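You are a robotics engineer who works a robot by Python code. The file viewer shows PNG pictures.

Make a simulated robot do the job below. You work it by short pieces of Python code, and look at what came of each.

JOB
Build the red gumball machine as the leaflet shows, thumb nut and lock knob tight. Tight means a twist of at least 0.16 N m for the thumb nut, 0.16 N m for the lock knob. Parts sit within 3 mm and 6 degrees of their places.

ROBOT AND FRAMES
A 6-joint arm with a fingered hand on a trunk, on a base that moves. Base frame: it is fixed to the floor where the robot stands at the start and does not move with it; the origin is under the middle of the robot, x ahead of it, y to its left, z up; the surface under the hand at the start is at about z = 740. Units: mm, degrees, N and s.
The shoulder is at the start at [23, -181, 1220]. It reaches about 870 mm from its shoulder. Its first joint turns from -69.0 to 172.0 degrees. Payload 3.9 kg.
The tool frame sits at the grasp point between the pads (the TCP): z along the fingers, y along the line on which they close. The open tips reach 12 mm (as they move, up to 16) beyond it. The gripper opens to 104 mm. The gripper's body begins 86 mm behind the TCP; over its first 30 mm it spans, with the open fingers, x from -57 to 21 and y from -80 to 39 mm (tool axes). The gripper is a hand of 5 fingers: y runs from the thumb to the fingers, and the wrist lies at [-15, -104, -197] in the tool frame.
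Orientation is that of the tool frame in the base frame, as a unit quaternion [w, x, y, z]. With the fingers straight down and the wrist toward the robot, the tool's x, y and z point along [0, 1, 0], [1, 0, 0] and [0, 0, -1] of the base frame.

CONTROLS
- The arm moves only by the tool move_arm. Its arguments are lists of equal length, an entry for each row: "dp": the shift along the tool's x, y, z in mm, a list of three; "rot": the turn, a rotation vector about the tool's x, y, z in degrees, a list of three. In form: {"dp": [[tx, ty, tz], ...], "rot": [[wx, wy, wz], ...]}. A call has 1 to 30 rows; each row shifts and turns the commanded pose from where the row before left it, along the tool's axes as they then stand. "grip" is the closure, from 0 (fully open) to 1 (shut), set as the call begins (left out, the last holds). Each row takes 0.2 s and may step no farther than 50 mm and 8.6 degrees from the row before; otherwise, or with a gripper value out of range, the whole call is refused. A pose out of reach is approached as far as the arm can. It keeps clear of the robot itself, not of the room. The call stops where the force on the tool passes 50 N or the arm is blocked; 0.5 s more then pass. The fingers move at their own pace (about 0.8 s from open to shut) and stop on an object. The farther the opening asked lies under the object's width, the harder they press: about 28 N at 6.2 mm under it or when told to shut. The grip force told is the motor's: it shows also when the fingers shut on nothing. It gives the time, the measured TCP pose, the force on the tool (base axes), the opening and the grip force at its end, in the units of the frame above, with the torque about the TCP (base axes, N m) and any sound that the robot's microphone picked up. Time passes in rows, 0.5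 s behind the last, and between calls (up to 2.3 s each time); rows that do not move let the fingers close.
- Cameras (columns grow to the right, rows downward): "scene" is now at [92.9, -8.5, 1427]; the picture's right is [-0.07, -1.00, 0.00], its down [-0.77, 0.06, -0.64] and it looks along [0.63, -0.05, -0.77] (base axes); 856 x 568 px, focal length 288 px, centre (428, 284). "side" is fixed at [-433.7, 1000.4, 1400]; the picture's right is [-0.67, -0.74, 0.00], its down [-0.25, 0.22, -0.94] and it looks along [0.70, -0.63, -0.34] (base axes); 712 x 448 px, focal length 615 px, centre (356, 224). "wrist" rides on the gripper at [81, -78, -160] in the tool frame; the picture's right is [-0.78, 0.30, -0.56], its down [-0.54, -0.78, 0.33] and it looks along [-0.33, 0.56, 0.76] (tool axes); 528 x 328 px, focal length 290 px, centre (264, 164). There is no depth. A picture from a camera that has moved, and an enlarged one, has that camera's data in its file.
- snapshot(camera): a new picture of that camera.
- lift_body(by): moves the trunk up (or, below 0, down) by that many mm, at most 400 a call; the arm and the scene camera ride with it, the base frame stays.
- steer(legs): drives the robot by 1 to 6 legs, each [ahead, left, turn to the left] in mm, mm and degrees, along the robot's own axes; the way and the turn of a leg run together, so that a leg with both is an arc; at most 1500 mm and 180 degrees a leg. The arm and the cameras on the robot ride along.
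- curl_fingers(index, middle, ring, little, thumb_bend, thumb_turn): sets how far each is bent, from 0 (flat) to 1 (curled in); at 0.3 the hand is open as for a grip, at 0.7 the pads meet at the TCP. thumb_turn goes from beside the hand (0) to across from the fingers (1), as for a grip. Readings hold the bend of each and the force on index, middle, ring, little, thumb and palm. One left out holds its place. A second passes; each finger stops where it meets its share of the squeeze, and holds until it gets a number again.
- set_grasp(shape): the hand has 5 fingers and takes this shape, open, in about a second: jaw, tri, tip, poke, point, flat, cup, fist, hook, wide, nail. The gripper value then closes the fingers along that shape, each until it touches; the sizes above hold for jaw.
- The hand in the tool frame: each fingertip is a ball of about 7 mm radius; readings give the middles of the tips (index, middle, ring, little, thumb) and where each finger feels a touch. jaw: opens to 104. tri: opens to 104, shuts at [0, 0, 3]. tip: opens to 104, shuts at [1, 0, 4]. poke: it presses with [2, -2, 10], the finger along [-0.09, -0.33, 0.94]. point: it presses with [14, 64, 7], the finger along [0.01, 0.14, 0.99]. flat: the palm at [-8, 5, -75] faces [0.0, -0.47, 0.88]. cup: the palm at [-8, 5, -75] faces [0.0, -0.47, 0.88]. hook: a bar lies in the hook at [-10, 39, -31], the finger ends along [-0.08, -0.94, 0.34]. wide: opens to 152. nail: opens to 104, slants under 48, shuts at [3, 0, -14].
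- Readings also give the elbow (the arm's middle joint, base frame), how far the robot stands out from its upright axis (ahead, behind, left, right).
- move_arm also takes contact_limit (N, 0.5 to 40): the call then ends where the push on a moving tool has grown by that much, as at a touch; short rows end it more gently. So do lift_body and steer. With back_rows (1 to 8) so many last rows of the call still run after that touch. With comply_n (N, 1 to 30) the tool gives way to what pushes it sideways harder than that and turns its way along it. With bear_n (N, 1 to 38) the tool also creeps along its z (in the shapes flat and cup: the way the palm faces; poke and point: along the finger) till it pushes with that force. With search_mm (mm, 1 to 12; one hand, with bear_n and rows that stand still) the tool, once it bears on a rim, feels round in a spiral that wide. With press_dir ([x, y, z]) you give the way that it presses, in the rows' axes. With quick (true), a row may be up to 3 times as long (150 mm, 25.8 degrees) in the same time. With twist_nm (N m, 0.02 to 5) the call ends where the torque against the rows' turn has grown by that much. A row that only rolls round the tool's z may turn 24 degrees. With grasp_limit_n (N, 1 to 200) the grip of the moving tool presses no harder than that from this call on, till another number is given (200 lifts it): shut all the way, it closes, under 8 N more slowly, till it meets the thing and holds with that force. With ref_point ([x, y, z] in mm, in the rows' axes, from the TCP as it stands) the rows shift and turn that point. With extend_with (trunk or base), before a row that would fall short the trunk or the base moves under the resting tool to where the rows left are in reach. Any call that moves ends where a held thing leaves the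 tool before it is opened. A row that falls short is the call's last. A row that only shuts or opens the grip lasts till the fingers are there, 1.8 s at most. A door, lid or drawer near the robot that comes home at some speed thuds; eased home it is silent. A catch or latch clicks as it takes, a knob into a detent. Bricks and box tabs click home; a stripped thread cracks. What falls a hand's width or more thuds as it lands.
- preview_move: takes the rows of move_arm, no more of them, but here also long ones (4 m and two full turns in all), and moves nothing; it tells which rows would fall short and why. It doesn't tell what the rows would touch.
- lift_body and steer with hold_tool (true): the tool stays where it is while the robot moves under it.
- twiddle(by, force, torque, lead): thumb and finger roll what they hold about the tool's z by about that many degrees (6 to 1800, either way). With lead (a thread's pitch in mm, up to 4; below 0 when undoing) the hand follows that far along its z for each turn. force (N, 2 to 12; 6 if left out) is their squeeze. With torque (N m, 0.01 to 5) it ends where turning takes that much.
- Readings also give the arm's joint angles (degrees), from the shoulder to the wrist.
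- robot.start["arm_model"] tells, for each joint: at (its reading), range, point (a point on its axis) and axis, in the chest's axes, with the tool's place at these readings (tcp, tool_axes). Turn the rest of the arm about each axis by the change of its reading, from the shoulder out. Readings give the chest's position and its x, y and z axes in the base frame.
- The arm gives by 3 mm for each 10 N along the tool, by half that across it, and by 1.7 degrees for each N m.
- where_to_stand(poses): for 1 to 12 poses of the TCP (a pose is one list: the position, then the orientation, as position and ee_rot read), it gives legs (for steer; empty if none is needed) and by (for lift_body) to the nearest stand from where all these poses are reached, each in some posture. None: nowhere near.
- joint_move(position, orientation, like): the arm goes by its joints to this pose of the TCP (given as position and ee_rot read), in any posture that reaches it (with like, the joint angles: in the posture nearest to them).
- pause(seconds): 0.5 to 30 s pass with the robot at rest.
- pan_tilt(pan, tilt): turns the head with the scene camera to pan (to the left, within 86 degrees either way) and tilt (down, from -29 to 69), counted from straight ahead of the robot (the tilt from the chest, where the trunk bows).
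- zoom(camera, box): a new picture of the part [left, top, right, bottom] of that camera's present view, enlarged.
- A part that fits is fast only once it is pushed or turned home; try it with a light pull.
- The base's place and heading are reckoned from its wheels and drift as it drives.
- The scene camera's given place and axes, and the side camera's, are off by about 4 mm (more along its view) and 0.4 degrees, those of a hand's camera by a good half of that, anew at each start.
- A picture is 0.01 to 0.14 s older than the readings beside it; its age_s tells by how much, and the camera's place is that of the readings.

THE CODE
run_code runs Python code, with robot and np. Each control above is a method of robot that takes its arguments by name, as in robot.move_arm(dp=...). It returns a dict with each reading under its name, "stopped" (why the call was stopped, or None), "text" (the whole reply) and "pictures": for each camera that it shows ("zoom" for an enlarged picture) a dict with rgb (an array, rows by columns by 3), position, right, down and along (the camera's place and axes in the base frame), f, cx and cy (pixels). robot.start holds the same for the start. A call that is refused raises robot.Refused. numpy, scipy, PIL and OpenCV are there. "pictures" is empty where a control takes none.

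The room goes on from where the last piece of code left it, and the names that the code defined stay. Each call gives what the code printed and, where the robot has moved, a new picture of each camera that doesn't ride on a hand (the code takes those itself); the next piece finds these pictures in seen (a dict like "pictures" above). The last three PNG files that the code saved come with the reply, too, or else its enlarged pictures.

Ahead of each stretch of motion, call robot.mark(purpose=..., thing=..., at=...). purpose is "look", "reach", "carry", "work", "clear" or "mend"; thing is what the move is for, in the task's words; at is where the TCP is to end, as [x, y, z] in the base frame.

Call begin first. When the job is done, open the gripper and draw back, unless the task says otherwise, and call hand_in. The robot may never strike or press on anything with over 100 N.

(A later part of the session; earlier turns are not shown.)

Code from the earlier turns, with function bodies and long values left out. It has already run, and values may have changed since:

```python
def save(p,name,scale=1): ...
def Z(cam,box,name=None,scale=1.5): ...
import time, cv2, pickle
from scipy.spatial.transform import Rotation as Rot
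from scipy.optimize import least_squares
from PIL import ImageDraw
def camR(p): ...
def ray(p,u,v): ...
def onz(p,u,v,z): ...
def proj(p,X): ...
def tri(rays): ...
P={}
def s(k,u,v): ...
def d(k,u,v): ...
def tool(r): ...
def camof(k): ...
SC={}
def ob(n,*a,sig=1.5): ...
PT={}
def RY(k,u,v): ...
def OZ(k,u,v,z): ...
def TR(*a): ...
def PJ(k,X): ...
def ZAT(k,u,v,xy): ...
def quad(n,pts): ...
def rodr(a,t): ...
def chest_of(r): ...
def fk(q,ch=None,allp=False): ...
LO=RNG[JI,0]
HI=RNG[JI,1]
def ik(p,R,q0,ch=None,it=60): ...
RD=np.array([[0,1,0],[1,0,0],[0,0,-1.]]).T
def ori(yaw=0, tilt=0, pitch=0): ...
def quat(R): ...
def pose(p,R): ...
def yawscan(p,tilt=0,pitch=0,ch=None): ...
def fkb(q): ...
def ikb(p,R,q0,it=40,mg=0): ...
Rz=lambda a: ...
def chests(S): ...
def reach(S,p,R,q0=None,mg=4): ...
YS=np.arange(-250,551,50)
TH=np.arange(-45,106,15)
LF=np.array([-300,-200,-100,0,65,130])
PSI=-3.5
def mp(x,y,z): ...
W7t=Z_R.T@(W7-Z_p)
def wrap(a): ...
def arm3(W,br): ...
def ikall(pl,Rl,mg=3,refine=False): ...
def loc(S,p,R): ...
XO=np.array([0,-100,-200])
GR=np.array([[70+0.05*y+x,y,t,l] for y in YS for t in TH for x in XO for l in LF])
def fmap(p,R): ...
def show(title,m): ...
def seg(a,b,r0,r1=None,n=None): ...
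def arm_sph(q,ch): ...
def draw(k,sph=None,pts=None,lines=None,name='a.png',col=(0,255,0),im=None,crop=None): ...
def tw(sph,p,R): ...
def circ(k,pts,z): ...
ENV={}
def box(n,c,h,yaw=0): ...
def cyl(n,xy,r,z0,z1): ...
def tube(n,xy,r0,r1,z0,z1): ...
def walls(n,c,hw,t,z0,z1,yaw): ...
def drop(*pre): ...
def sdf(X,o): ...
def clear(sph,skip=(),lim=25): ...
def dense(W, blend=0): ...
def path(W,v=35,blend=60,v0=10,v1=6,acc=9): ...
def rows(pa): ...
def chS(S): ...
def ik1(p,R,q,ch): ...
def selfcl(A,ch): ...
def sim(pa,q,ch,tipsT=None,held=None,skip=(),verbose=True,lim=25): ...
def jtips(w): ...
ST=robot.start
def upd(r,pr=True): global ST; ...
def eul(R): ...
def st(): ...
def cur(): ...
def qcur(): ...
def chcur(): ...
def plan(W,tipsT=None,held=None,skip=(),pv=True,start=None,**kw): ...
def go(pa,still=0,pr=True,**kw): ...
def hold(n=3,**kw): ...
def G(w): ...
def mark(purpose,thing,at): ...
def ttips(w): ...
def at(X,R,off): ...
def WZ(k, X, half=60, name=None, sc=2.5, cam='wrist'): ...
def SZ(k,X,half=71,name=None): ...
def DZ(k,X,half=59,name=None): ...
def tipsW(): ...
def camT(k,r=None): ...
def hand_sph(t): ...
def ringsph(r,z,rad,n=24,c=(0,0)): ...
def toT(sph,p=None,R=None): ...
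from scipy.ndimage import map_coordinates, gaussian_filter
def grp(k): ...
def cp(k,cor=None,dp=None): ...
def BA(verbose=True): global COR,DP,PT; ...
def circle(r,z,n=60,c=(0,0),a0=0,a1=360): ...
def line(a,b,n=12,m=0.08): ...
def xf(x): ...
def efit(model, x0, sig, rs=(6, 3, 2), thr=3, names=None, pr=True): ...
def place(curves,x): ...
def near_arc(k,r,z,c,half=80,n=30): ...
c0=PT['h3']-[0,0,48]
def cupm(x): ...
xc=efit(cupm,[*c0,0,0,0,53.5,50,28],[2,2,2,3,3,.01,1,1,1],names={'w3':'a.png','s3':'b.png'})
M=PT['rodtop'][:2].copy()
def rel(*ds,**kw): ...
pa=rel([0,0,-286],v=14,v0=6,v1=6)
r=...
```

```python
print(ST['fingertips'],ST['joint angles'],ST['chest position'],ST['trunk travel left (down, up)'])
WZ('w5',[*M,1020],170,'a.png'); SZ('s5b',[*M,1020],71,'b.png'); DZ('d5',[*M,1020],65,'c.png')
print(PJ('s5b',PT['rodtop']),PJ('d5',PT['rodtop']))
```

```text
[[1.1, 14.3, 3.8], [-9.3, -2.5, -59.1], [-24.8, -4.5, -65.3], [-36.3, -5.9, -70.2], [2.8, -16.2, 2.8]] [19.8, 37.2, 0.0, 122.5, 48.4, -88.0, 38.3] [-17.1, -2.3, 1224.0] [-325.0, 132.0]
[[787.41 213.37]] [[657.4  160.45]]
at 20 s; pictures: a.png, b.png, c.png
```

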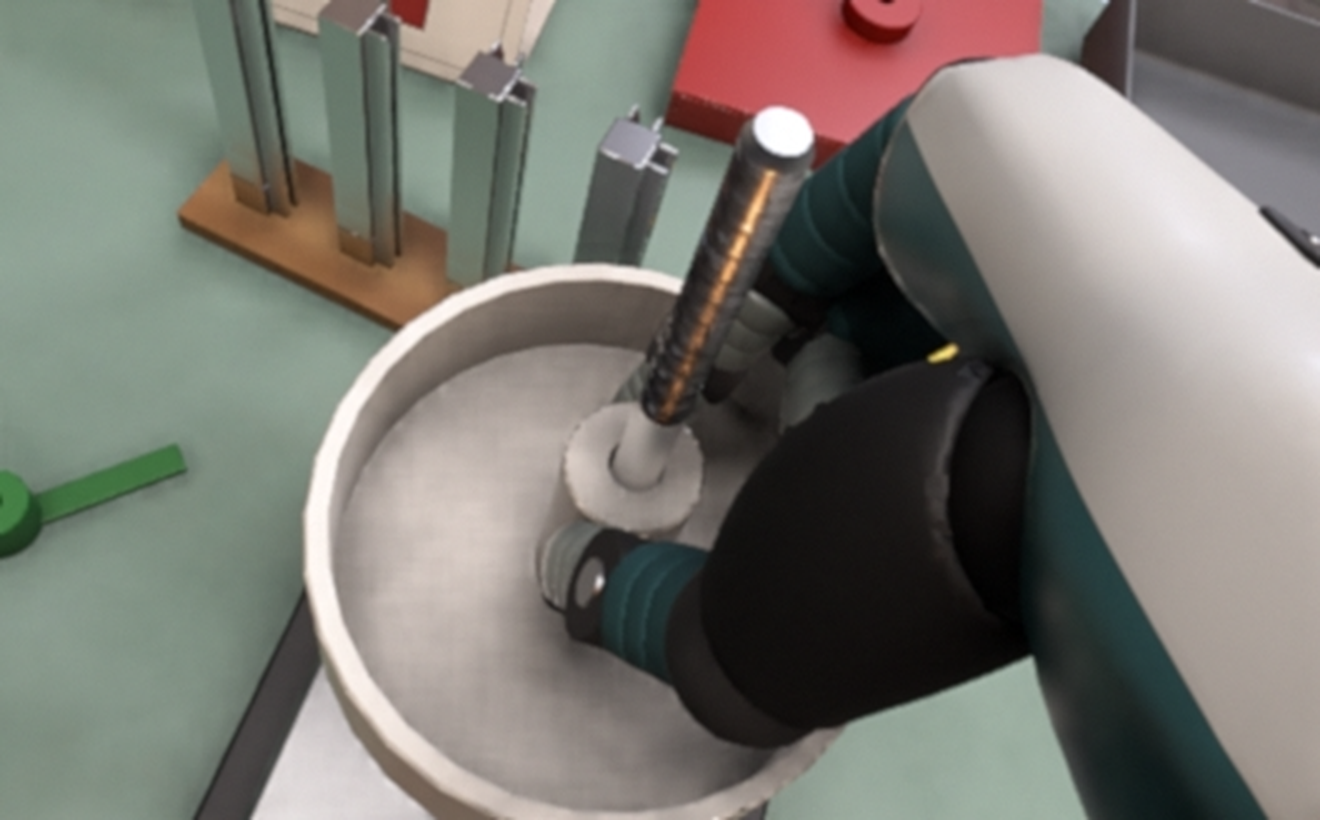

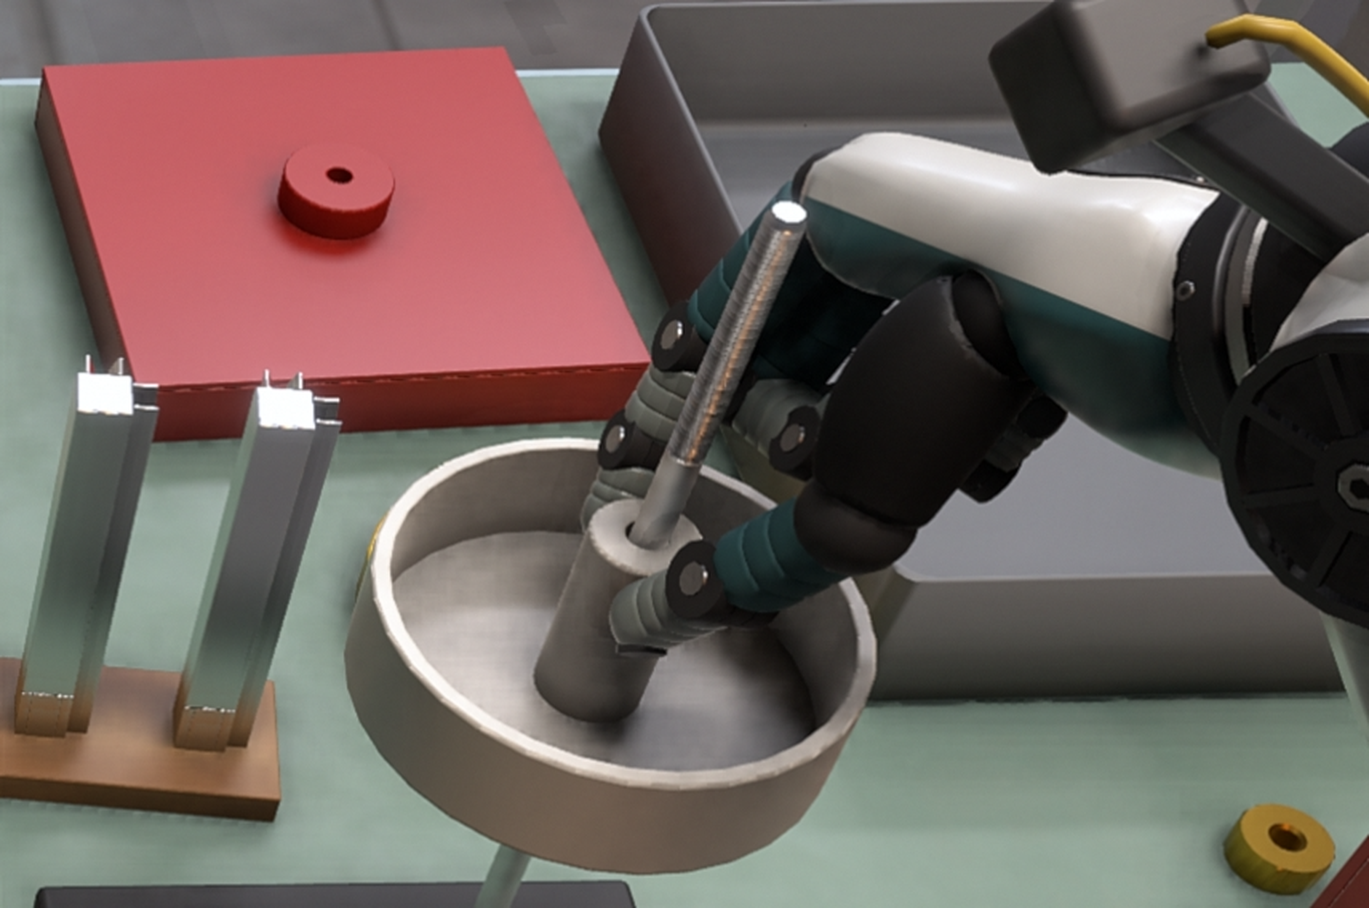

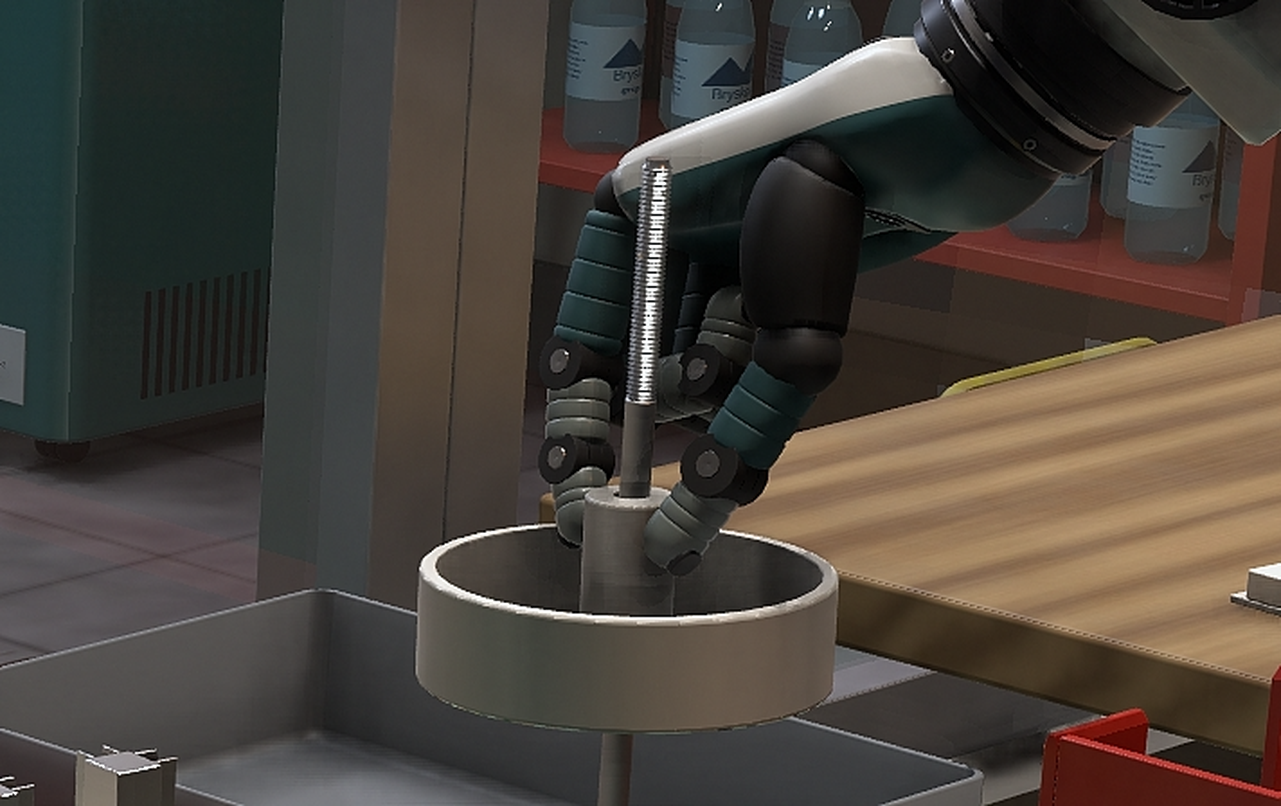

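```python
c0=np.r_[M,946]
def cupm2(ks):
    def f(x):
        o={}
        for k in ks:
            cs=[circle(53.86,29.24),circle(50.03,29.24)] if k[0]!='d' else [circle(53.86,29.24)]
            if k[0]!='w': cs.append(near_arc(k,53.86,0,c0))
            o[k]=place(cs,x)
        return o
    return f
xc=efit(cupm2(['w5','s5b','d5']),[*c0,0,0,0],[3,3,3,3,3,.01],rs=(10,6,3,2))
print(xf(xc)[0]+xf(xc)[1]@[0,0,49],M)
r=upd(robot.pause(seconds=1.0)); print(ST['fingertips'])
```

```text
fit [ 492.56 -270.38  945.12    0.15    1.61    0.  ] sd [0.08 0.07 0.08 0.1  0.08 0.01] n 296 inl 0.71
[ 493.94 -270.51  994.1 ] [ 492.97 -270.33]
t 21.1 p [ 493.7 -270.2  989. ] ytp [-5.  24.   0.1] F [-1.6, -0.9, -1.6] M [-0.01, -0.06, 0.01] w 13.5 ff [16.8, 0.1, 0.1, 0.0, 18.4, 0.0]  {'mean force': [-1.76, -1.61, -1.17], 'touch': [[1.6, 10.0, 4.2], None, None, None, [2.6, -12.3, 2.9]]}
[[1.1, 14.3, 3.8], [-9.3, -2.5, -59.1], [-24.8, -4.5, -65.3], [-36.3, -5.9, -70.2], [2.8, -16.2, 2.8]]
at 21 s; pictures: scene, side
```

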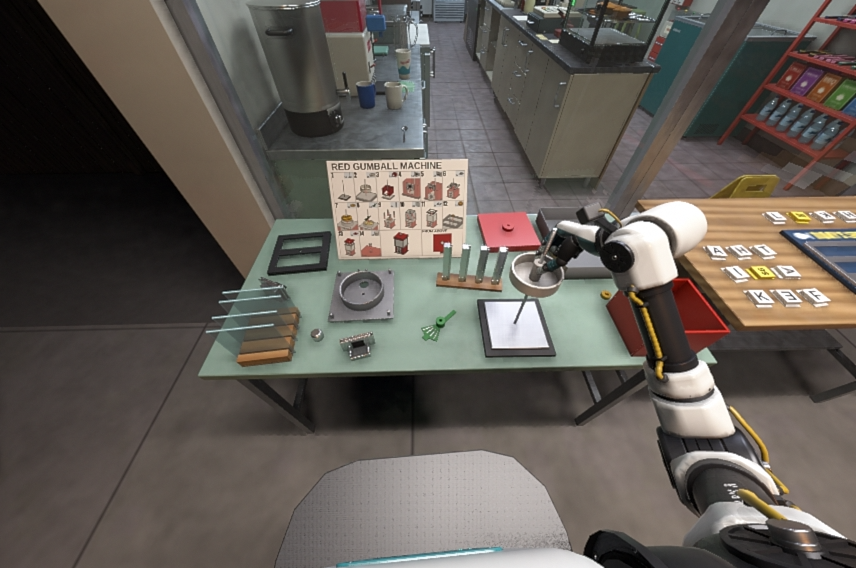

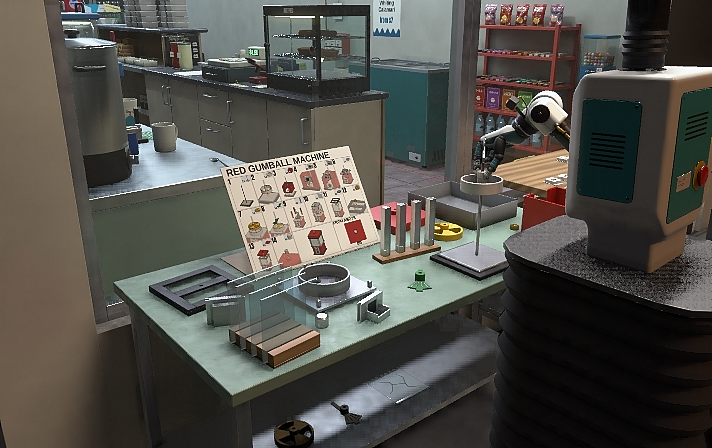

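```python
def about(c,rv,p=None,R=None):
    if p is None: p,R=cur()
    Q=Rot.from_rotvec(np.radians(rv)).as_matrix(); c=np.array(c,float); return c+Q@(p-c),Q@R
p1,R1=about([493.25,-270.45,970],[0,-1.4,0]); p1=p1+[-0.4,-0.2,0]
go(path([cur(),(p1+[0,0,-3],R1,0),(p1+[0,0,-80],R1)],v=12,v0=3,v1=8),contact_limit=8,grasp_limit_n=9,grip=1.0); print(ST['fingertips'])
```

```text
t 24.8 p [ 492.6 -271.4  909.5] ytp [-5.1 24.3  1.6] F [0.5, -0.6, 0.0] M [0.0, -0.03, 0.0] w 13.9 ff [9.3, 0.0, 0.1, 0.0, 9.0, 0.0]  {'touch': [[0.2, 10.6, 4.4], None, None, None, [0.6, -11.6, 2.1]], "joints allow a turn about the tool's z of": [60.0, -110.0]}
[[0.0, 14.9, 3.5], [-9.3, -2.5, -59.1], [-24.8, -4.5, -65.3], [-36.3, -5.9, -70.2], [-0.1, -16.3, 3.3]]
at 25 s; pictures: scene, side
```

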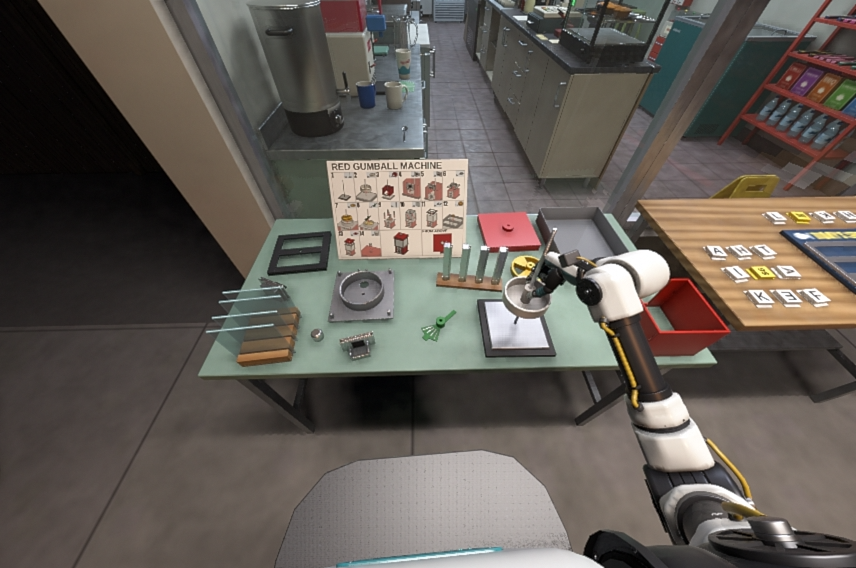

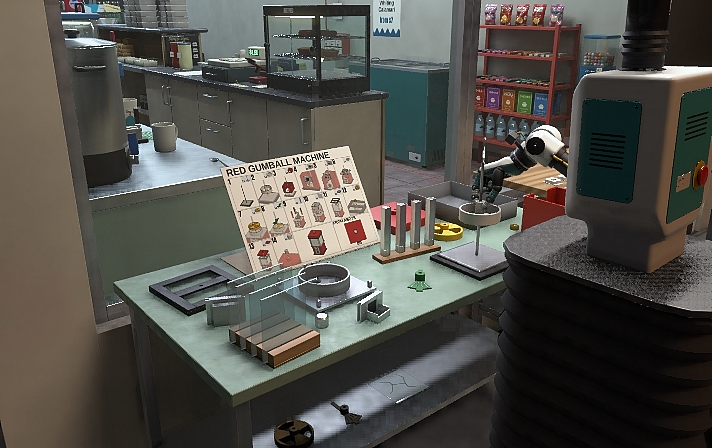

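```python
r=go(rel([0,0,-108],v=12,v0=6,v1=1.5,acc=1.2),contact_limit=5); print(ST['fingertips'])
SZ('s6',[*M,790],71); DZ('d6',[*M,790],59); WZ('w6',[*M,790],150)
c0=np.r_[M,762]; xc=efit(cupm2(['w6','s6']),[*c0,0,0,0],[3,3,3,3,3,.01],rs=(10,6,3,2),names={'s6':'a.png'})
```

```text
t 30.1 p [ 493.3 -271.7  807.3] ytp [-5.1 24.3  1.6] F [0.2, -0.6, 1.0] M [-0.03, -0.03, 0.01] w 15.1 ff [9.5, 0.1, 0.0, 0.0, 9.0, 0.1] STOP:stopped in row 15: the force on the tool changed by as much as was asked; the commanded pose now lies on the row's line, as far along as the tool got {'touch': [[0.2, 10.0, 4.6], None, None, None, [0.6, -11.6, 2.6]], "joints allow a turn about the tool's z of": [100.0, -110.0], 'stopped in row 15': "the force on the tool changed by as much as was asked; the commanded pose now lies on the row's line, as far along as the tool got"}
[[0.0, 14.9, 3.5], [-9.3, -2.5, -59.1], [-24.8, -4.5, -65.3], [-36.3, -5.9, -70.2], [-0.1, -16.3, 3.3]]
fit [ 493.32 -271.04  761.79    0.35   -0.74    0.  ] sd [0.12 0.1  0.16 0.2  0.17 0.01] n 208 inl 0.77
at 30 s; pictures: scene, side, a.png
```

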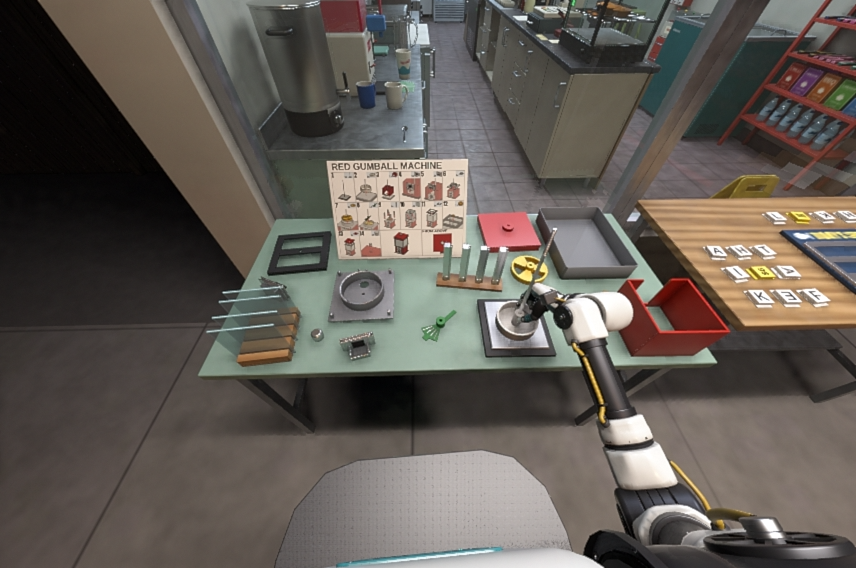

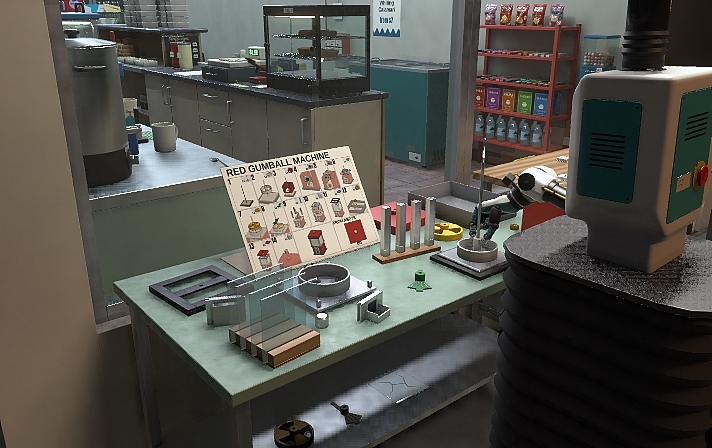

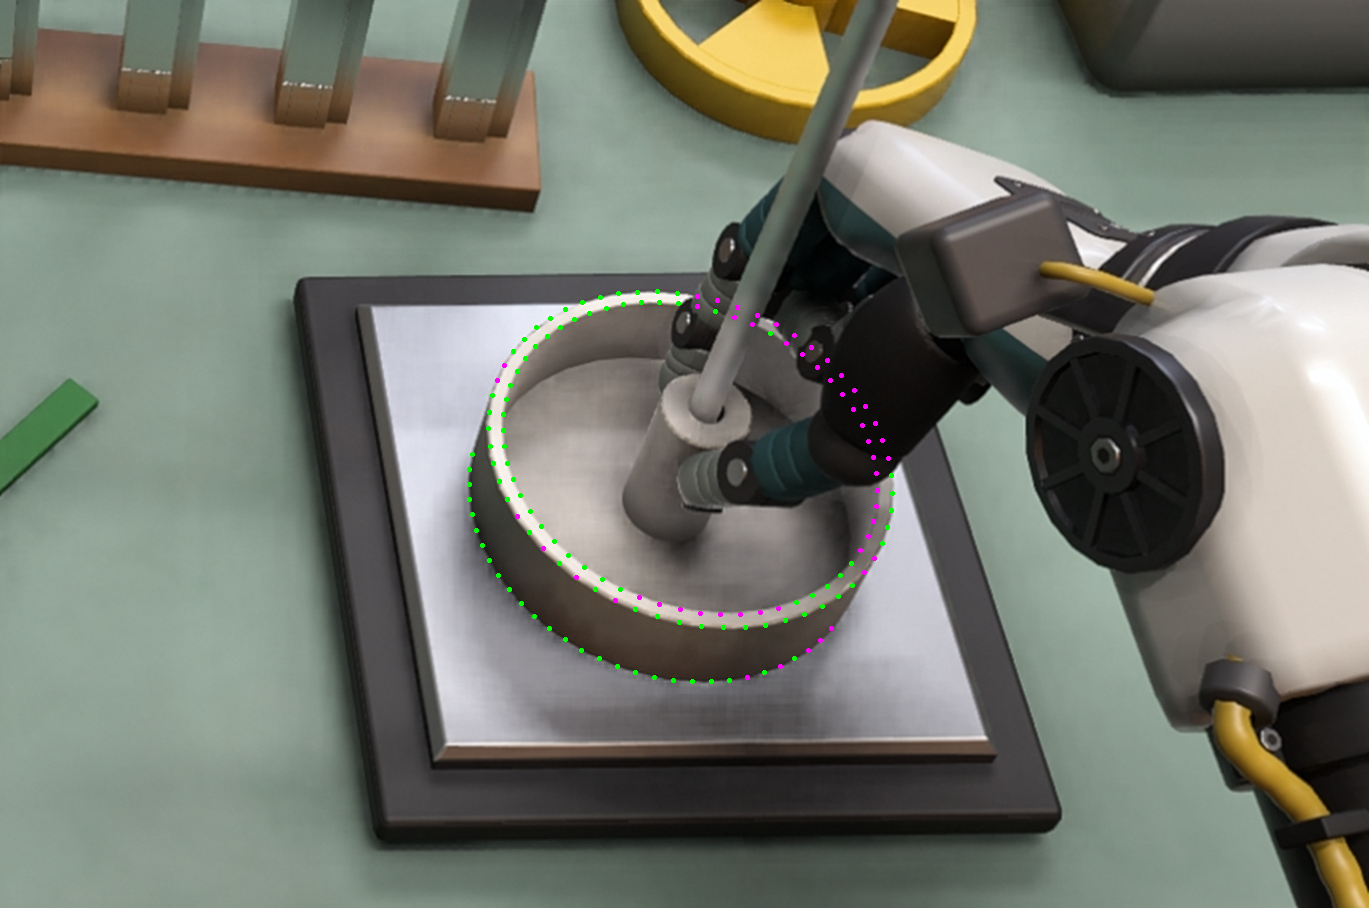

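```python
cyl('rod',M,4,760,1084); cyl('cuphub',M,11.7,762,811); tube('cuprim',M,50,54,762,791); box('base',[*M,747],[90,90,7],PSI); box('basestep',[*M,757],[75,75,5],PSI)
SZ('s7',[461,-633,810],75)
def bodycurves(x,camp,hw,t,h,nw,nb,inner=True,bottom=True):
    # body frame: notch at +x, origin at the bottom middle
    tt,R=xf(x); c=R.T@(camp-tt); L=[]; hi=hw-t
    for i in range(4):
        Q=Rz(90*i); seg_=[(-hw,hw)] if i else [(-hw,-nw),(nw,hw)]; out=(Q.T@c)[0]>hw
        for a,b in seg_:
            n=12 if i else 5
            L.append(line(Q@[hw,a,h],Q@[hw,b,h],n))
            if inner: L.append(line(Q@[hi,max(a,-hi),h],Q@[hi,min(b,hi),h],n))
        if out and bottom: L.append(line(Q@[hw,-hw,0],Q@[hw,hw,0]))
    return L
def bodyvis(x0,k):
    tt,R=xf(x0); c=R.T@(cp(k)['position']-tt); f=[(Rz(90*i).T@c)[0]>80 for i in range(4)]
    return [i for i in range(4) if f[i] or f[(i+1)%4]]
def bodym(ks,x0,dims=None):
    def f(x):
        hw,t,h,nw,nb=x[6:11] if dims is None else dims; o={}
        for k in ks:
            L=bodycurves(x0,cp(k)['position'],hw,t,h,nw,nb)
            for i in bodyvis(x0,k): L.append(line(Rz(90*i)@[hw,hw,0],Rz(90*i)@[hw,hw,h],8))
            for sg in (1,-1):
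                for xx in (hw,hw-t): L.append(line([xx,sg*nw,nb+30],[xx,sg*nw,h],5))
            o[k]=place(L,x[:6])
        return o
    return f
x0=[460,-632.5,740.4,0,0,-3.2,79.5,4.5,118,35,18]
xb=efit(bodym(['s7'],x0),x0,[3,3,.01,.01,.01,2,1,1,1,1,.01],rs=(8,5,3,2),names={'s7':'a.png'})
```

```text
fit [ 459.59 -632.91  740.4    -0.     -0.     -3.4    80.03    4.76  119.4    35.15   18.  ] sd [0.09 0.15 0.01 0.01 0.01 0.04 0.06 0.07 0.14 0.16 0.01] n 140 inl 0.86
at 30 s; pictures: a.png
```

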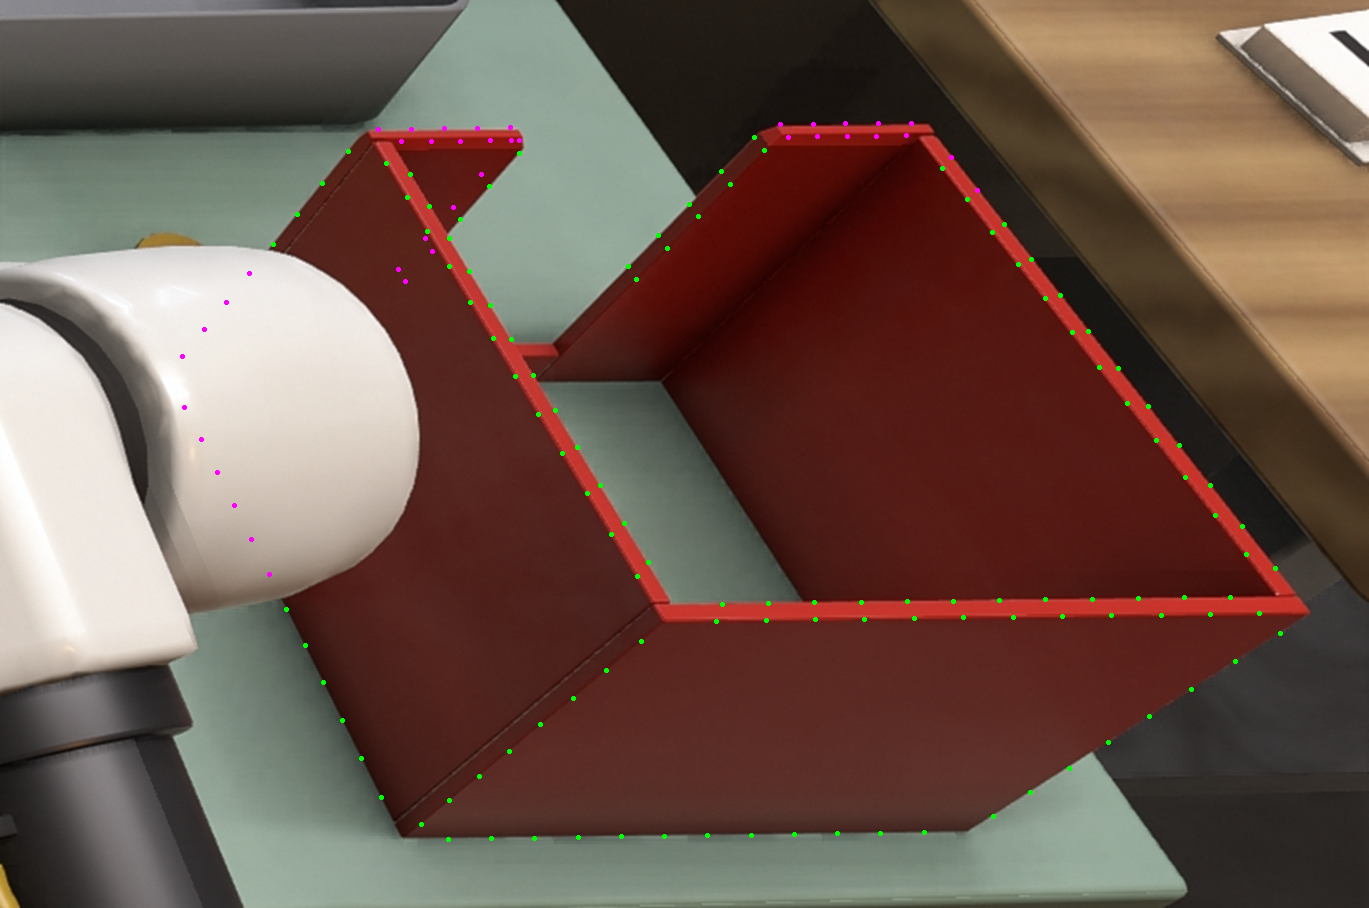

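```python
BC=np.array([459.6,-632.9]); BY=-3.4; walls('body',BC,80,5,740,860,BY)
def bp(x,y,z): return np.r_[BC+Rz(BY)[:2,:2]@np.array([x,y]),z]
def sols(S,p,R):
    I,Q=ikall(*loc(np.array([S],float),p,R),mg=0); return Q.round()
for lift in (0,130):
  for tilt in (0,15,30):
    for pitch in (20,35):
        S=[2.2,4,-.2,lift]
        print(lift,tilt,pitch,'pick',sols(S,bp(0,77.5,838),ori(BY-90,tilt,pitch)).tolist(),'hi',sols(S,mp(0,-77.5,1195),ori(PSI+90,tilt,pitch)).tolist(),'lo',sols(S,mp(0,-77.5,852),ori(PSI+90,tilt,pitch)).tolist())
def mainbr(p,R,mg=5):
    I,Q=ikall(*loc(GR,p,R),mg=mg); ok=np.zeros(len(GR),bool); ok[I[(Q[:,2]>18)&(Q[:,4]<0)&(Q[:,0]>-25)]]=True
    return ok.reshape(len(YS),len(TH),len(XO),len(LF))
a=mainbr(bp(0,77.5,838),ori(BY-90,0,20)); b=mainbr(mp(0,-77.5,852),ori(PSI+90,0,20)); c=mainbr(mp(0,-77.5,1195),ori(PSI+90,0,20))
show('pick',a); show('lo',b); show('hi',c)
```

```text
0 0 20 pick [[24.0, 37.0, 82.0, 158.0, 97.0, -103.0], [25.0, 22.0, 69.0, -37.0, -88.0, 85.0]] hi [[-40.0, 147.0, 50.0, -150.0, -101.0, -105.0], [-38.0, 134.0, 61.0, 18.0, 94.0, 64.0]] lo [[40.0, 35.0, 58.0, 86.0, -108.0, -89.0], [45.0, 36.0, 29.0, -103.0, 106.0, 64.0]]
0 0 35 pick [[22.0, 29.0, 82.0, 135.0, 94.0, -102.0], [24.0, 18.0, 62.0, -56.0, -84.0, 94.0]] hi [[-47.0, 143.0, 43.0, -136.0, -109.0, -105.0], [-45.0, 132.0, 60.0, 31.0, 100.0, 60.0]] lo []
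0 15 20 pick [[14.0, 26.0, 81.0, -32.0, -80.0, 96.0]] hi [[-55.0, 141.0, 40.0, 26.0, 115.0, 72.0]] lo []
0 15 35 pick [[12.0, 34.0, 92.0, 142.0, 86.0, -90.0], [14.0, 21.0, 74.0, -53.0, -74.0, 103.0]] hi [] lo []
0 30 20 pick [[4.0, 29.0, 87.0, -33.0, -68.0, 111.0]] hi [] lo []
0 30 35 pick [[3.0, 39.0, 97.0, 144.0, 75.0, -75.0], [4.0, 25.0, 79.0, -55.0, -63.0, 118.0]] hi [] lo []
130 0 20 pick [[27.0, 28.0, 57.0, 148.0, 78.0, -92.0], [29.0, 17.0, 39.0, -45.0, -69.0, 104.0]] hi [[-51.0, 145.0, 56.0, -149.0, -91.0, -119.0], [-50.0, 131.0, 67.0, 20.0, 84.0, 52.0]] lo []
130 0 35 pick [[29.0, 21.0, 49.0, 125.0, 77.0, -82.0], [33.0, 15.0, 22.0, -67.0, -69.0, 123.0]] hi [[51.0, 47.0, 67.0, 116.0, -112.0, -64.0], [-62.0, 142.0, 43.0, -134.0, -105.0, -120.0], [-59.0, 131.0, 62.0, 34.0, 96.0, 45.0]] lo []
130 15 20 pick [[16.0, 31.0, 69.0, 152.0, 69.0, -80.0], [17.0, 20.0, 53.0, -45.0, -61.0, 114.0]] hi [[-64.0, 139.0, 48.0, 25.0, 104.0, 60.0]] lo []
130 15 35 pick [[17.0, 24.0, 64.0, 127.0, 69.0, -74.0], [20.0, 17.0, 40.0, -68.0, -61.0, 129.0]] hi [] lo []
130 30 20 pick [[7.0, 34.0, 75.0, 150.0, 58.0, -65.0], [9.0, 22.0, 58.0, -51.0, -49.0, 131.0]] hi [] lo []
130 30 35 pick [[9.0, 26.0, 70.0, 124.0, 59.0, -60.0], [12.0, 20.0, 45.0, -77.0, -52.0, 147.0]] hi [] lo []
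pick
       -45  -30  -15    0   15   30   45   60   75   90  105
 -250  ...  ...  ...  443  233  .12  ..1  ..1  ...  ...  ...
 -200  ...  ...  22.  444  233  114  .12  ...  ...  ...  112
 -150  ...  ...  651  444  243  123  ..2  ...  ...  ...  224
 -100  ...  2..  65.  354  244  .23  ..2  ...  ...  1.1  .33
  -50  ...  63.  65.  453  255  .24  ..1  ...  ...  215  ..2
    0  ...  63.  64.  563  244  .23  ..1  ...  ...  344  ...
   50  ...  52.  64.  652  244  .12  ..1  ...  1.2  133  ...
  100  3..  4..  63.  64.  233  .12  ...  ...  553  .2.  ...
  150  ...  3..  52.  64.  241  .11  ...  1.1  43.  ...  ...
  200  ...  2..  4..  53.  24.  1..  ...  33.  3..  ...  ...
  250  ...  ...  3..  4..  23.  ...  ...  3..  ...  ...  ...
  300  ...  ...  ...  3..  ...  ...  2..  ...  ...  ...  ...
  350  ...  ...  ...  ...  1..  ...  ...  ...  ...  ...  ...
lo
       -45  -30  -15    0   15   30   45   60   75   90  105
 -250  ...  ...  22.  542  664  136  ..3  ...  ...  ..1  ...
 -200  ...  1..  22.  642  364  .35  ..2  ...  ...  ...  ...
 -150  ...  21.  21.  641  363  .25  ..2  ...  ...  ...  ...
 -100  ...  1..  21.  63.  363  .25  ..1  ...  ...  ...  ...
  -50  ...  1..  2..  62.  361  .24  ..1  ...  ...  ...  ...
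    0  ...  ...  ...  51.  25.  .12  ...  ...  ...  ...  ...
   50  ...  ...  ...  4..  33.  12.  ...  ...  ...  ...  ...
  100  ...  ...  ...  ...  2..  ...  ...  ...  ...  ...  ...
  150  ...  ...  ...  ...  1..  ...  ...  ...  ...  ...  ...
hi
       -45  -30  -15    0   15   30   45   60   75   90  105
 -250  ...  ...  ...  1.2  432  .13  .11  .11  ...  ...  ...
 -200  ...  ...  ...  3.1  331  .13  .1.  .11  ...  ...  ...
 -150  ...  ...  ...  3..  131  .13  .1.  ...  ...  ...  ...
 -100  ...  ...  ...  3..  13.  ..3  .11  ...  ...  ...  ...
  -50  ...  ...  ...  2..  .3.  ..2  ...  ...  ...  ...  ...
    0  ...  ...  ...  2..  .2.  .11  ...  ...  ...  ...  ...
   50  ...  ...  ...  1..  .1.  ...  ...  ...  ...  ...  ...
at 30 s; pictures: none, as the robot has not moved
```

```python
def selfb(q):
    p,R,pts,axs=fkb(q); w7=p+R@W7t; w5=w7-62.1*axs[:,4]
    X=np.stack([0.35*pts[:,1]+0.65*pts[:,2],pts[:,2],pts[:,3],0.5*(pts[:,3]+w5),w5,w7,p],1).reshape(-1,3)
    t=sdf(X,('b',np.array([-15,0,-90.]),np.array([95,110,180.]),0))-50
    qq_=np.abs(X-np.array([5,0,-764]))-np.array([110,105,500]); qq=np.linalg.norm(np.maximum(qq_[:,:2],0),axis=1)-75
    c=np.where(qq_[:,2]>0,np.hypot(np.maximum(qq,0),qq_[:,2]),qq)-52
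    return np.minimum(t,c).reshape(len(q),-1).min(1),np.stack([pts[:,2],pts[:,3],0.5*(pts[:,3]+w5),w5,w7],1)
def score(q):
    m=np.minimum(q-LO,HI-q); m[:,2]=np.minimum(q[:,2]-12,HI[2]-q[:,2]); sc,X=selfb(q)
    return np.minimum(np.minimum(m.min(1),np.abs(q[:,4])-3),sc/1.5),X
def sweep(S,W,step=45,branch='main',room=True,blend=60,minsc=0):
    # all stands S along one tool path; gives stands, least margin, first and last joints
    pp,RR=path(W,v=step,v0=step,v1=step,blend=blend)
    I,q=ikall(*loc(S,pp[0],RR[0]),mg=1)
    if branch=='main': m=(q[:,4]<0)&(q[:,1]<100); I=I[m];q=q[m]
    S=S[I]; sc=np.full(len(S),99.); q1=None
    for p,R in zip(pp,RR):
        if not len(S): break
        qn,E=ikb(*loc(S,p,R),q,it=12); s_,X=score(qn)
        if room:
            c,cR=chests(S); Xw=(np.einsum('nij,nkj->nki',cR,X)+c[:,None]).reshape(-1,3); dd=np.full(len(Xw),999.)
            for k,o in ENV.items():
                top=o[1][2]+o[2][2] if o[0]=='b' else o[-1]
                if k=='table' or top>800: dd=np.minimum(dd,sdf(Xw,o))
            s_=np.minimum(s_,(dd.reshape(len(S),-1).min(1)-52)/1.5)
        if q1 is None: q1=qn
        sc=np.minimum(sc,s_); m=(E<0.5)&(sc>minsc)&(np.abs(qn-q).max(1)<35)
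        S=S[m];sc=sc[m];q=qn[m];q1=q1[m]
    return S,sc,q1,q
def grid(xs,ys,ts,ls):
    g=np.array([[x,y,t,l] for x in xs for y in ys for t in ts for l in ls],float); return g[g[:,0]<=75+0.05*g[:,1]]
def best(res,n=8,near=None,w=0.01):
    S,sc,q1,q2=res; c=sc.copy()
    if near is not None: c=np.minimum(c,25)-w*(np.linalg.norm(S[:,:2]-near[:2],axis=1)+5*np.abs(S[:,2]-near[2])+0.5*np.abs(S[:,3]-near[3]))
    print(len(S),'stands')
    for i in np.argsort(-c)[:n]: print('  ',S[i],'%.0f'%sc[i],q1[i].round(),q2[i].round())
def stand():
    x,y,t=ST['robot x, y, heading']; return np.array([x,y,t,ST['chest position'][2]-1224.0])
def bodyW(tilt,pitch,dep=22):
    Ra=ori(BY-90,tilt,pitch); Rm=ori(0,tilt,pitch); Rb=ori(PSI+90,tilt,pitch); z=860-dep; zt=1084+12+120-dep
    return [(bp(0,77.5,z+60),Ra),(bp(0,77.5,z),Ra,0),(bp(0,77.5,z+90),Ra),(np.array([470,-600,1080]),Rm),(mp(0,-200,zt),Rb),(mp(0,-77.5,zt),Rb,20),(mp(0,-77.5,z+14),Rb)]
g=grid([-100,-50,2,55],np.arange(-250,60,50),np.arange(0,36,5),[0,65,130]); t=time.time()
for tilt,pitch in [(0,20),(-12,20),(0,28),(12,20)]:
    print(tilt,pitch); best(sweep(g,bodyW(tilt,pitch)),5)
print(time.time()-t)
```

```text
0 20
0 stands
-12 20
10 stands
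   [ -50. -150.    0.   65.] 8 [ 41.   3.  49. -55. -99.  87.] [ 31.  18.  72.  73. -88. -89.]
   [-100. -200.    5.   65.] 6 [  49.    2.   34.  -53. -100.   95.] [ 36.  17.  65.  70. -84. -89.]
   [-100. -250.    5.    0.] 5 [  50.   -2.   45.  -58. -109.   87.] [ 35.  12.  80.  65. -88. -76.]
   [-100. -200.    5.    0.] 5 [  49.    3.   46.  -55. -106.   85.] [ 35.  19.  77.  72. -88. -78.]
   [-100. -250.    5.   65.] 4 [  50.   -2.   33.  -55. -103.   98.] [ 35.  11.  68.  65. -82. -86.]
0 28
1 stands
   [-100. -250.    5.    0.] 0 [  40.   -4.   56.  -69. -102.   91.] [ 44.  14.  59.  76. -93. -79.]
12 20
0 stands
2.7551419734954834
at 30 s; pictures: none, as the robot has not moved
```

```python
def placeW(tilt,pitch,tau,dep=24):
    Rb=ori(PSI+90,tilt,pitch); Rt=ori(PSI+90,tilt,pitch+tau); t=np.radians(tau); h=120-dep
    zt=1084+14-(155*np.sin(t)-h*np.cos(t)); s=155*np.cos(t)+h*np.sin(t)
    return [(mp(0,-s-20,zt),Rt),(mp(0,-77.5-h*np.sin(t)*0.7,zt),Rt,25),(mp(0,-77.5,zt-40-tau),Rb,30),(mp(0,-77.5,874-dep),Rb)]
g=grid([-150,-100,-50,2,55],np.arange(-250,110,50),np.arange(0,46,5),[-65,0,65,130])
for tilt,pitch,tau in [(0,20,0),(0,20,15),(0,20,30),(-15,20,0),(-15,20,15),(-15,20,30),(-30,20,0),(-30,20,20)]:
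    print(tilt,pitch,tau,end=' '); best(sweep(g,placeW(tilt,pitch,tau)),4,near=stand(),w=0.02)
print('PICK')
for tilt in (0,-15,-30):
    Ra=ori(BY-90,tilt,20); W=[(bp(0,77.5,900),Ra),(bp(0,77.5,836),Ra)]
    print(tilt,end=' '); best(sweep(g,W),4,near=stand(),w=0.05)
```

```text
0 20 0 156 stands
   [  55. -150.    5.  130.] 28 [ 23.  73. 103. 129. -86. -58.] [ 13.  27.  82.  83. -87. -85.]
   [   2. -150.   10.  130.] 25 [ 27.  70.  94. 125. -90. -59.] [ 19.  30.  71.  85. -86. -88.]
   [  55. -100.    5.  130.] 23 [ 24.  76.  94. 132. -92. -65.] [ 15.  32.  75.  88. -89. -90.]
   [   2. -200.   10.  130.] 24 [ 28.  66. 102. 120. -87. -51.] [ 18.  24.  76.  80. -84. -84.]
0 20 15 214 stands
   [   2. -150.   10.  130.] 25 [ 20.  69.  81. 138. -90. -75.] [ 19.  30.  71.  85. -86. -88.]
   [   2. -200.   10.    0.] 24 [ 34.  72.  92. 140. -86. -55.] [ 16.  34.  99.  88. -87. -62.]
   [ -50. -200.   15.   65.] 27 [ 29.  70.  82. 136. -88. -65.] [ 21.  32.  78.  86. -84. -76.]
   [   2. -200.   10.  130.] 27 [ 18.  68.  90. 137. -82. -71.] [ 18.  24.  76.  80. -84. -84.]
0 20 30 209 stands
   [ -50. -250.   15.  130.] 24 [ 20.  57.  73. 140. -86. -82.] [ 24.  22.  68.  77. -82. -84.]
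   [-100. -250.   20.  130.] 24 [ 27.  57.  60. 137. -91. -84.] [ 32.  26.  52.  80. -80. -90.]
   [   2. -250.   10.  130.] 22 [ 15.  57.  84. 142. -82. -81.] [ 18.  18.  79.  73. -84. -80.]
   [  55. -150.    0.    0.] 18 [ 32.  61.  82. 146. -95. -65.] [ 18.  29. 100.  87. -96. -65.]
-15 20 0 266 stands
   [ 55. -50.   0. 130.] 32 [ 21.  78.  93. 132. -83. -79.] [  12.   34.   76.   92.  -80. -103.]
   [  2. -50.   5. 130.] 27 [ 27.  74.  85. 126. -88. -78.] [  18.   36.   65.   93.  -80. -106.]
   [  55. -100.    0.   65.] 26 [ 31.  76. 102. 130. -83. -64.] [  7.  36.  96.  91. -77. -87.]
   [ 55. -50.   0.  65.] 24 [ 34.  76.  92. 130. -91. -70.] [  9.  41.  89.  98. -78. -93.]
-15 20 15 266 stands
   [   2. -150.    0.   65.] 26 [ 33.  59.  92. 127. -84. -68.] [ 17.  23.  90.  78. -83. -85.]
   [   2. -100.    5.    0.] 24 [ 34.  75.  83. 140. -87. -71.] [ 11.  44.  97.  97. -75. -79.]
   [ -50. -100.   10.   65.] 27 [ 30.  72.  73. 136. -88. -80.] [ 17.  39.  78.  94. -76. -92.]
   [   2. -100.    0.  130.] 24 [ 31.  57.  79. 125. -91. -80.] [  21.   25.   70.   82.  -82. -101.]
-15 20 30 239 stands
   [ -50. -150.    5.    0.] 26 [ 36.  59.  74. 138. -86. -75.] [ 23.  30.  90.  83. -82. -77.]
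   [   2. -150.    0.   65.] 25 [ 27.  56.  80. 139. -84. -81.] [ 17.  23.  90.  78. -83. -85.]
   [   2. -100.    0.    0.] 23 [ 37.  60.  72. 140. -92. -76.] [ 19.  34.  94.  89. -84. -79.]
   [   2. -150.    0.  130.] 27 [ 25.  51.  73. 135. -88. -88.] [ 19.  19.  77.  76. -80. -97.]
-30 20 0 263 stands
   [ 2.  0.  0. 65.] 28 [ 37.  72.  83. 123. -87. -83.] [  13.   42.   77.  103.  -71. -110.]
   [  2. -50.   0.   0.] 27 [ 46.  69.  92. 120. -88. -69.] [  9.  46.  97. 100. -65. -94.]
   [  2.   0.   0. 130.] 34 [ 27.  72.  83. 126. -81. -92.] [  19.   36.   61.   99.  -74. -122.]
   [  2. -50.   0.  65.] 32 [ 31.  75.  94. 126. -77. -79.] [  10.   38.   87.   97.  -67. -104.]
-30 20 20 222 stands
   [-50. -50.   0.   0.] 26 [ 47.  59.  68. 125. -89. -81.] [ 21.  37.  85.  92. -73. -96.]
   [-50. -50.   0.  65.] 27 [ 41.  57.  66. 126. -88. -89.] [  22.   32.   74.   91.  -73. -107.]
   [ -50. -100.    0.    0.] 35 [ 40.  60.  81. 127. -79. -77.] [ 19.  31.  92.  85. -72. -90.]
   [-50. -50.   5. -65.] 28 [ 47.  70.  70. 133. -87. -77.] [ 14.  54.  96. 105. -63. -88.]
PICK
0 664 stands
   [  2.   0.   0. 130.] 24 [ 25.  19.  58. -40. -80.  94.] [ 28.  17.  40. -45. -69. 104.]
   [ 2.  0.  0. 65.] 23 [ 25.  22.  70. -37. -88.  86.] [ 25.  19.  58. -40. -80.  94.]
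   [  2.   0.   5. 130.] 25 [ 19.  25.  63. -33. -83.  96.] [ 22.  22.  46. -38. -73. 104.]
   [ 2.  0.  5. 65.] 23 [ 18.  29.  75. -29. -92.  89.] [ 19.  25.  63. -33. -83.  96.]
-15 435 stands
   [ 2.  0.  0. 65.] 22 [ 36.  19.  51. -43. -93.  79.] [ 38.  17.  36. -45. -84.  89.]
   [ 2. 50.  0.  0.] 21 [ 40.  25.  53. -39. -94.  72.] [ 40.  23.  42. -40. -87.  80.]
   [  2. 100.   5.   0.] 24 [ 38.  36.  49. -30. -90.  73.] [ 39.  33.  37. -33. -81.  81.]
   [55. 50.  0. 65.] 21 [ 27.  27.  62. -34. -94.  77.] [ 28.  24.  49. -37. -85.  85.]
-30 158 stands
   [55. 50.  0.  0.] 12 [  40.   26.   51.  -42. -103.   64.] [ 40.  24.  39. -43. -95.  73.]
   [55.  0.  0. 65.] 13 [  36.   20.   49.  -45. -102.   72.] [ 39.  18.  31. -45. -93.  83.]
   [2. 0. 5. 0.] 10 [  44.   25.   45.  -44. -105.   68.] [ 45.  23.  31. -44. -97.  78.]
   [ 2. 50. 10.  0.] 11 [  41.   35.   42.  -35. -101.   69.] [ 45.  32.  25. -38. -91.  78.]
at 30 s; pictures: none, as the robot has not moved
```

```python
def orib(e):
    return Rot.from_euler('z',e[:,0:1],degrees=True).as_matrix()@RD@Rot.from_euler('x',-e[:,2:3],degrees=True).as_matrix()@Rot.from_euler('y',e[:,1:2],degrees=True).as_matrix()
def top_of(o): return o[1][2]+o[2][2] if o[0]=='b' else o[-1]
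def roomb(X,r,skip=()):
    dd=np.full(len(X),999.); zl=(X[:,2]-r)
    for k,o in ENV.items():
        if any(k.startswith(s_) for s_ in skip): continue
        m=zl<top_of(o)+45
        if k[:5]!='table':
            rad=(np.linalg.norm(o[2][:2]) if o[0]=='b' else o[-3])+100
            m&=(np.abs(X[:,0]-o[1][0])<rad)&(np.abs(X[:,1]-o[1][1])<rad)
        if m.any(): dd[m]=np.minimum(dd[m],sdf(X[m],o)-r[m])
    return dd
def coarse(tipsT):
    t=np.array(tipsT,float)
    return np.vstack([np.c_[t,np.full(5,9.)],np.c_[(t+np.array([[9,40,-72],[-10,42,-74],[-29,40,-73],[-47,30,-76],[3,-40,-92]]))/2,np.full(5,18.)],[[5,20,-80,22],[-40,18,-80,22],[-15,-10,-100,38],[-15,-55,-131,44],[85,-85,-169,30]]])
def transfer(A,eA,B,eB,q0,S,held=None,tipsT=None,skip=(),free=(0,0),N=220,it=6,T=22,seed=0,cl=25,want=22,spread=110,wl=0.012):
    rng=np.random.default_rng(seed); A=np.array(A,float);B=np.array(B,float);eA=np.array(eA,float);eB=np.array(eB,float)
    sp=coarse(ST['fingertips'] if tipsT is None else tipsT); sp=sp if held is None else np.vstack([sp,held])
    mu=np.zeros(12); sg=np.r_[[spread]*6,.25,free[0],free[1],.25,free[0],free[1]]+1e-9
    def curve(x,u):
        n=len(x); b=np.c_[(1-u)**3,3*u*(1-u)**2,3*u*u*(1-u),u**3]
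        cpn=np.stack([np.tile(A,(n,1)),A+(B-A)/3+x[:,0:3],A+2*(B-A)/3+x[:,3:6],np.tile(B,(n,1))],1); de=eB-eA; k=np.array([de[0],1,1])
        ce=np.stack([np.tile(eA,(n,1)),eA+de/3+x[:,6:9]*k,eA+2*de/3+x[:,9:12]*k,np.tile(eB,(n,1))],1)
        return np.einsum('tk,nkj->ntj',b,cpn),np.einsum('tk,nkj->ntj',b,ce)
    c,cR=S if isinstance(S,tuple) else chS(S); bx=None;bs=-1e9
    for i in range(it):
        x=mu+sg*rng.standard_normal((N,12)); x[0]=mu
        if bx is not None: x[1]=bx
        pp,ee=curve(x,np.linspace(0,1,T)); q=np.tile(q0,(N,1)); ms=np.zeros((N,T)); cs=np.zeros((N,T)); jl=np.zeros(N)
        for t in range(T):
            R=orib(ee[:,t]); qn,E=ikb((pp[:,t]-c)@cR,cR.T@R,q,it=10); s_,X=score(qn); dq=np.abs(qn-q).max(1); jl+=dq*(t>0)
            ms[:,t]=np.where(E>1,np.minimum(s_,0)-E/5,s_)-np.maximum(dq-22,0)*(t>0); q=qn
            Xw=np.concatenate([X@cR.T+c,np.einsum('nij,kj->nki',R,sp[:,:3])+pp[:,t,None]],1); r=np.tile(np.r_[[52]*5,sp[:,3]],N)
            cs[:,t]=roomb(Xw.reshape(-1,3),r,skip).reshape(N,-1).min(1)
        L=np.linalg.norm(np.diff(pp,axis=1),axis=2).sum(1)+3*np.linalg.norm(np.diff(ee,axis=1),axis=2).sum(1)
        u=np.linspace(0,1,T); creq=np.minimum(cl,np.minimum(cs[0,0]+u*T*6,cs[0,-1]+(1-u)*T*6)); mreq=np.minimum(want,np.minimum(ms[:,0].max()+u*T*1.5,ms[:,-1].max()+(1-u)*T*1.5))
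        sc=np.minimum(ms-mreq,0).min(1)+0.2*np.minimum(ms-mreq,0).mean(1)+np.minimum(cs-creq,0).min(1)-wl*L-0.008*jl
        o=np.argsort(-sc)[:N//10]; mu=x[o].mean(0); sg=0.8*x[o].std(0)+0.25*sg
        if sc[o[0]]>bs: bs=sc[o[0]];bx=x[o[0]];info=(ms[o[0]].min(),cs[o[0]][1:-1].min(),L[o[0]],q[o[0]])
    pp,ee=curve(bx[None],np.linspace(0,1,14)); print('transfer: margin %.0f clear %.0f len %.0f'%info[:3],'end',info[3].round())
    return [(p,R,200) for p,R in zip(pp[0],orib(ee[0]))]
def bodysph(n=4):
    L=[]
    for z in (10,110):
        for i in range(4):
            for s_ in np.linspace(-72,72,n+1)[:-1]: L.append([*(Rz(90*i)@[72,s_,z]),11])
    return np.array(L)
def tf(sph,t,yaw): return np.c_[sph[:,:3]@Rz(yaw).T+t,sph[:,3]]
for tilt in (-12,-18,-24):
    Ra=ori(BY-90,tilt,20)
    for l in (65,100,130):
        S=np.array([[2.2,4,-.2,l]]); a=sweep(S,[(bp(0,77.5,900),Ra),(bp(0,77.5,835),Ra)]); b=sweep(S,placeW(tilt,20,0)); print(tilt,l,a[1].round(),a[3].round(),b[1].round(),b[2].round(),b[3].round())
```

```text
Traceback (most recent call last):
  File "code38", line 53, in <module>
    S=np.array([[2.2,4,-.2,l]]); a=sweep(S,[(bp(0,77.5,900),Ra),(bp(0,77.5,835),Ra)]); b=sweep(S,placeW(tilt,20,0)); print(tilt,l,a[1].round(),a[3].round(),b[1].round(),b[2].round(),b[3].round())
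                                                                                                                                                                         ^^^^^^^^^^
AttributeError: 'NoneType' object has no attribute 'round'
at 30 s; pictures: none, as the robot has not moved
```

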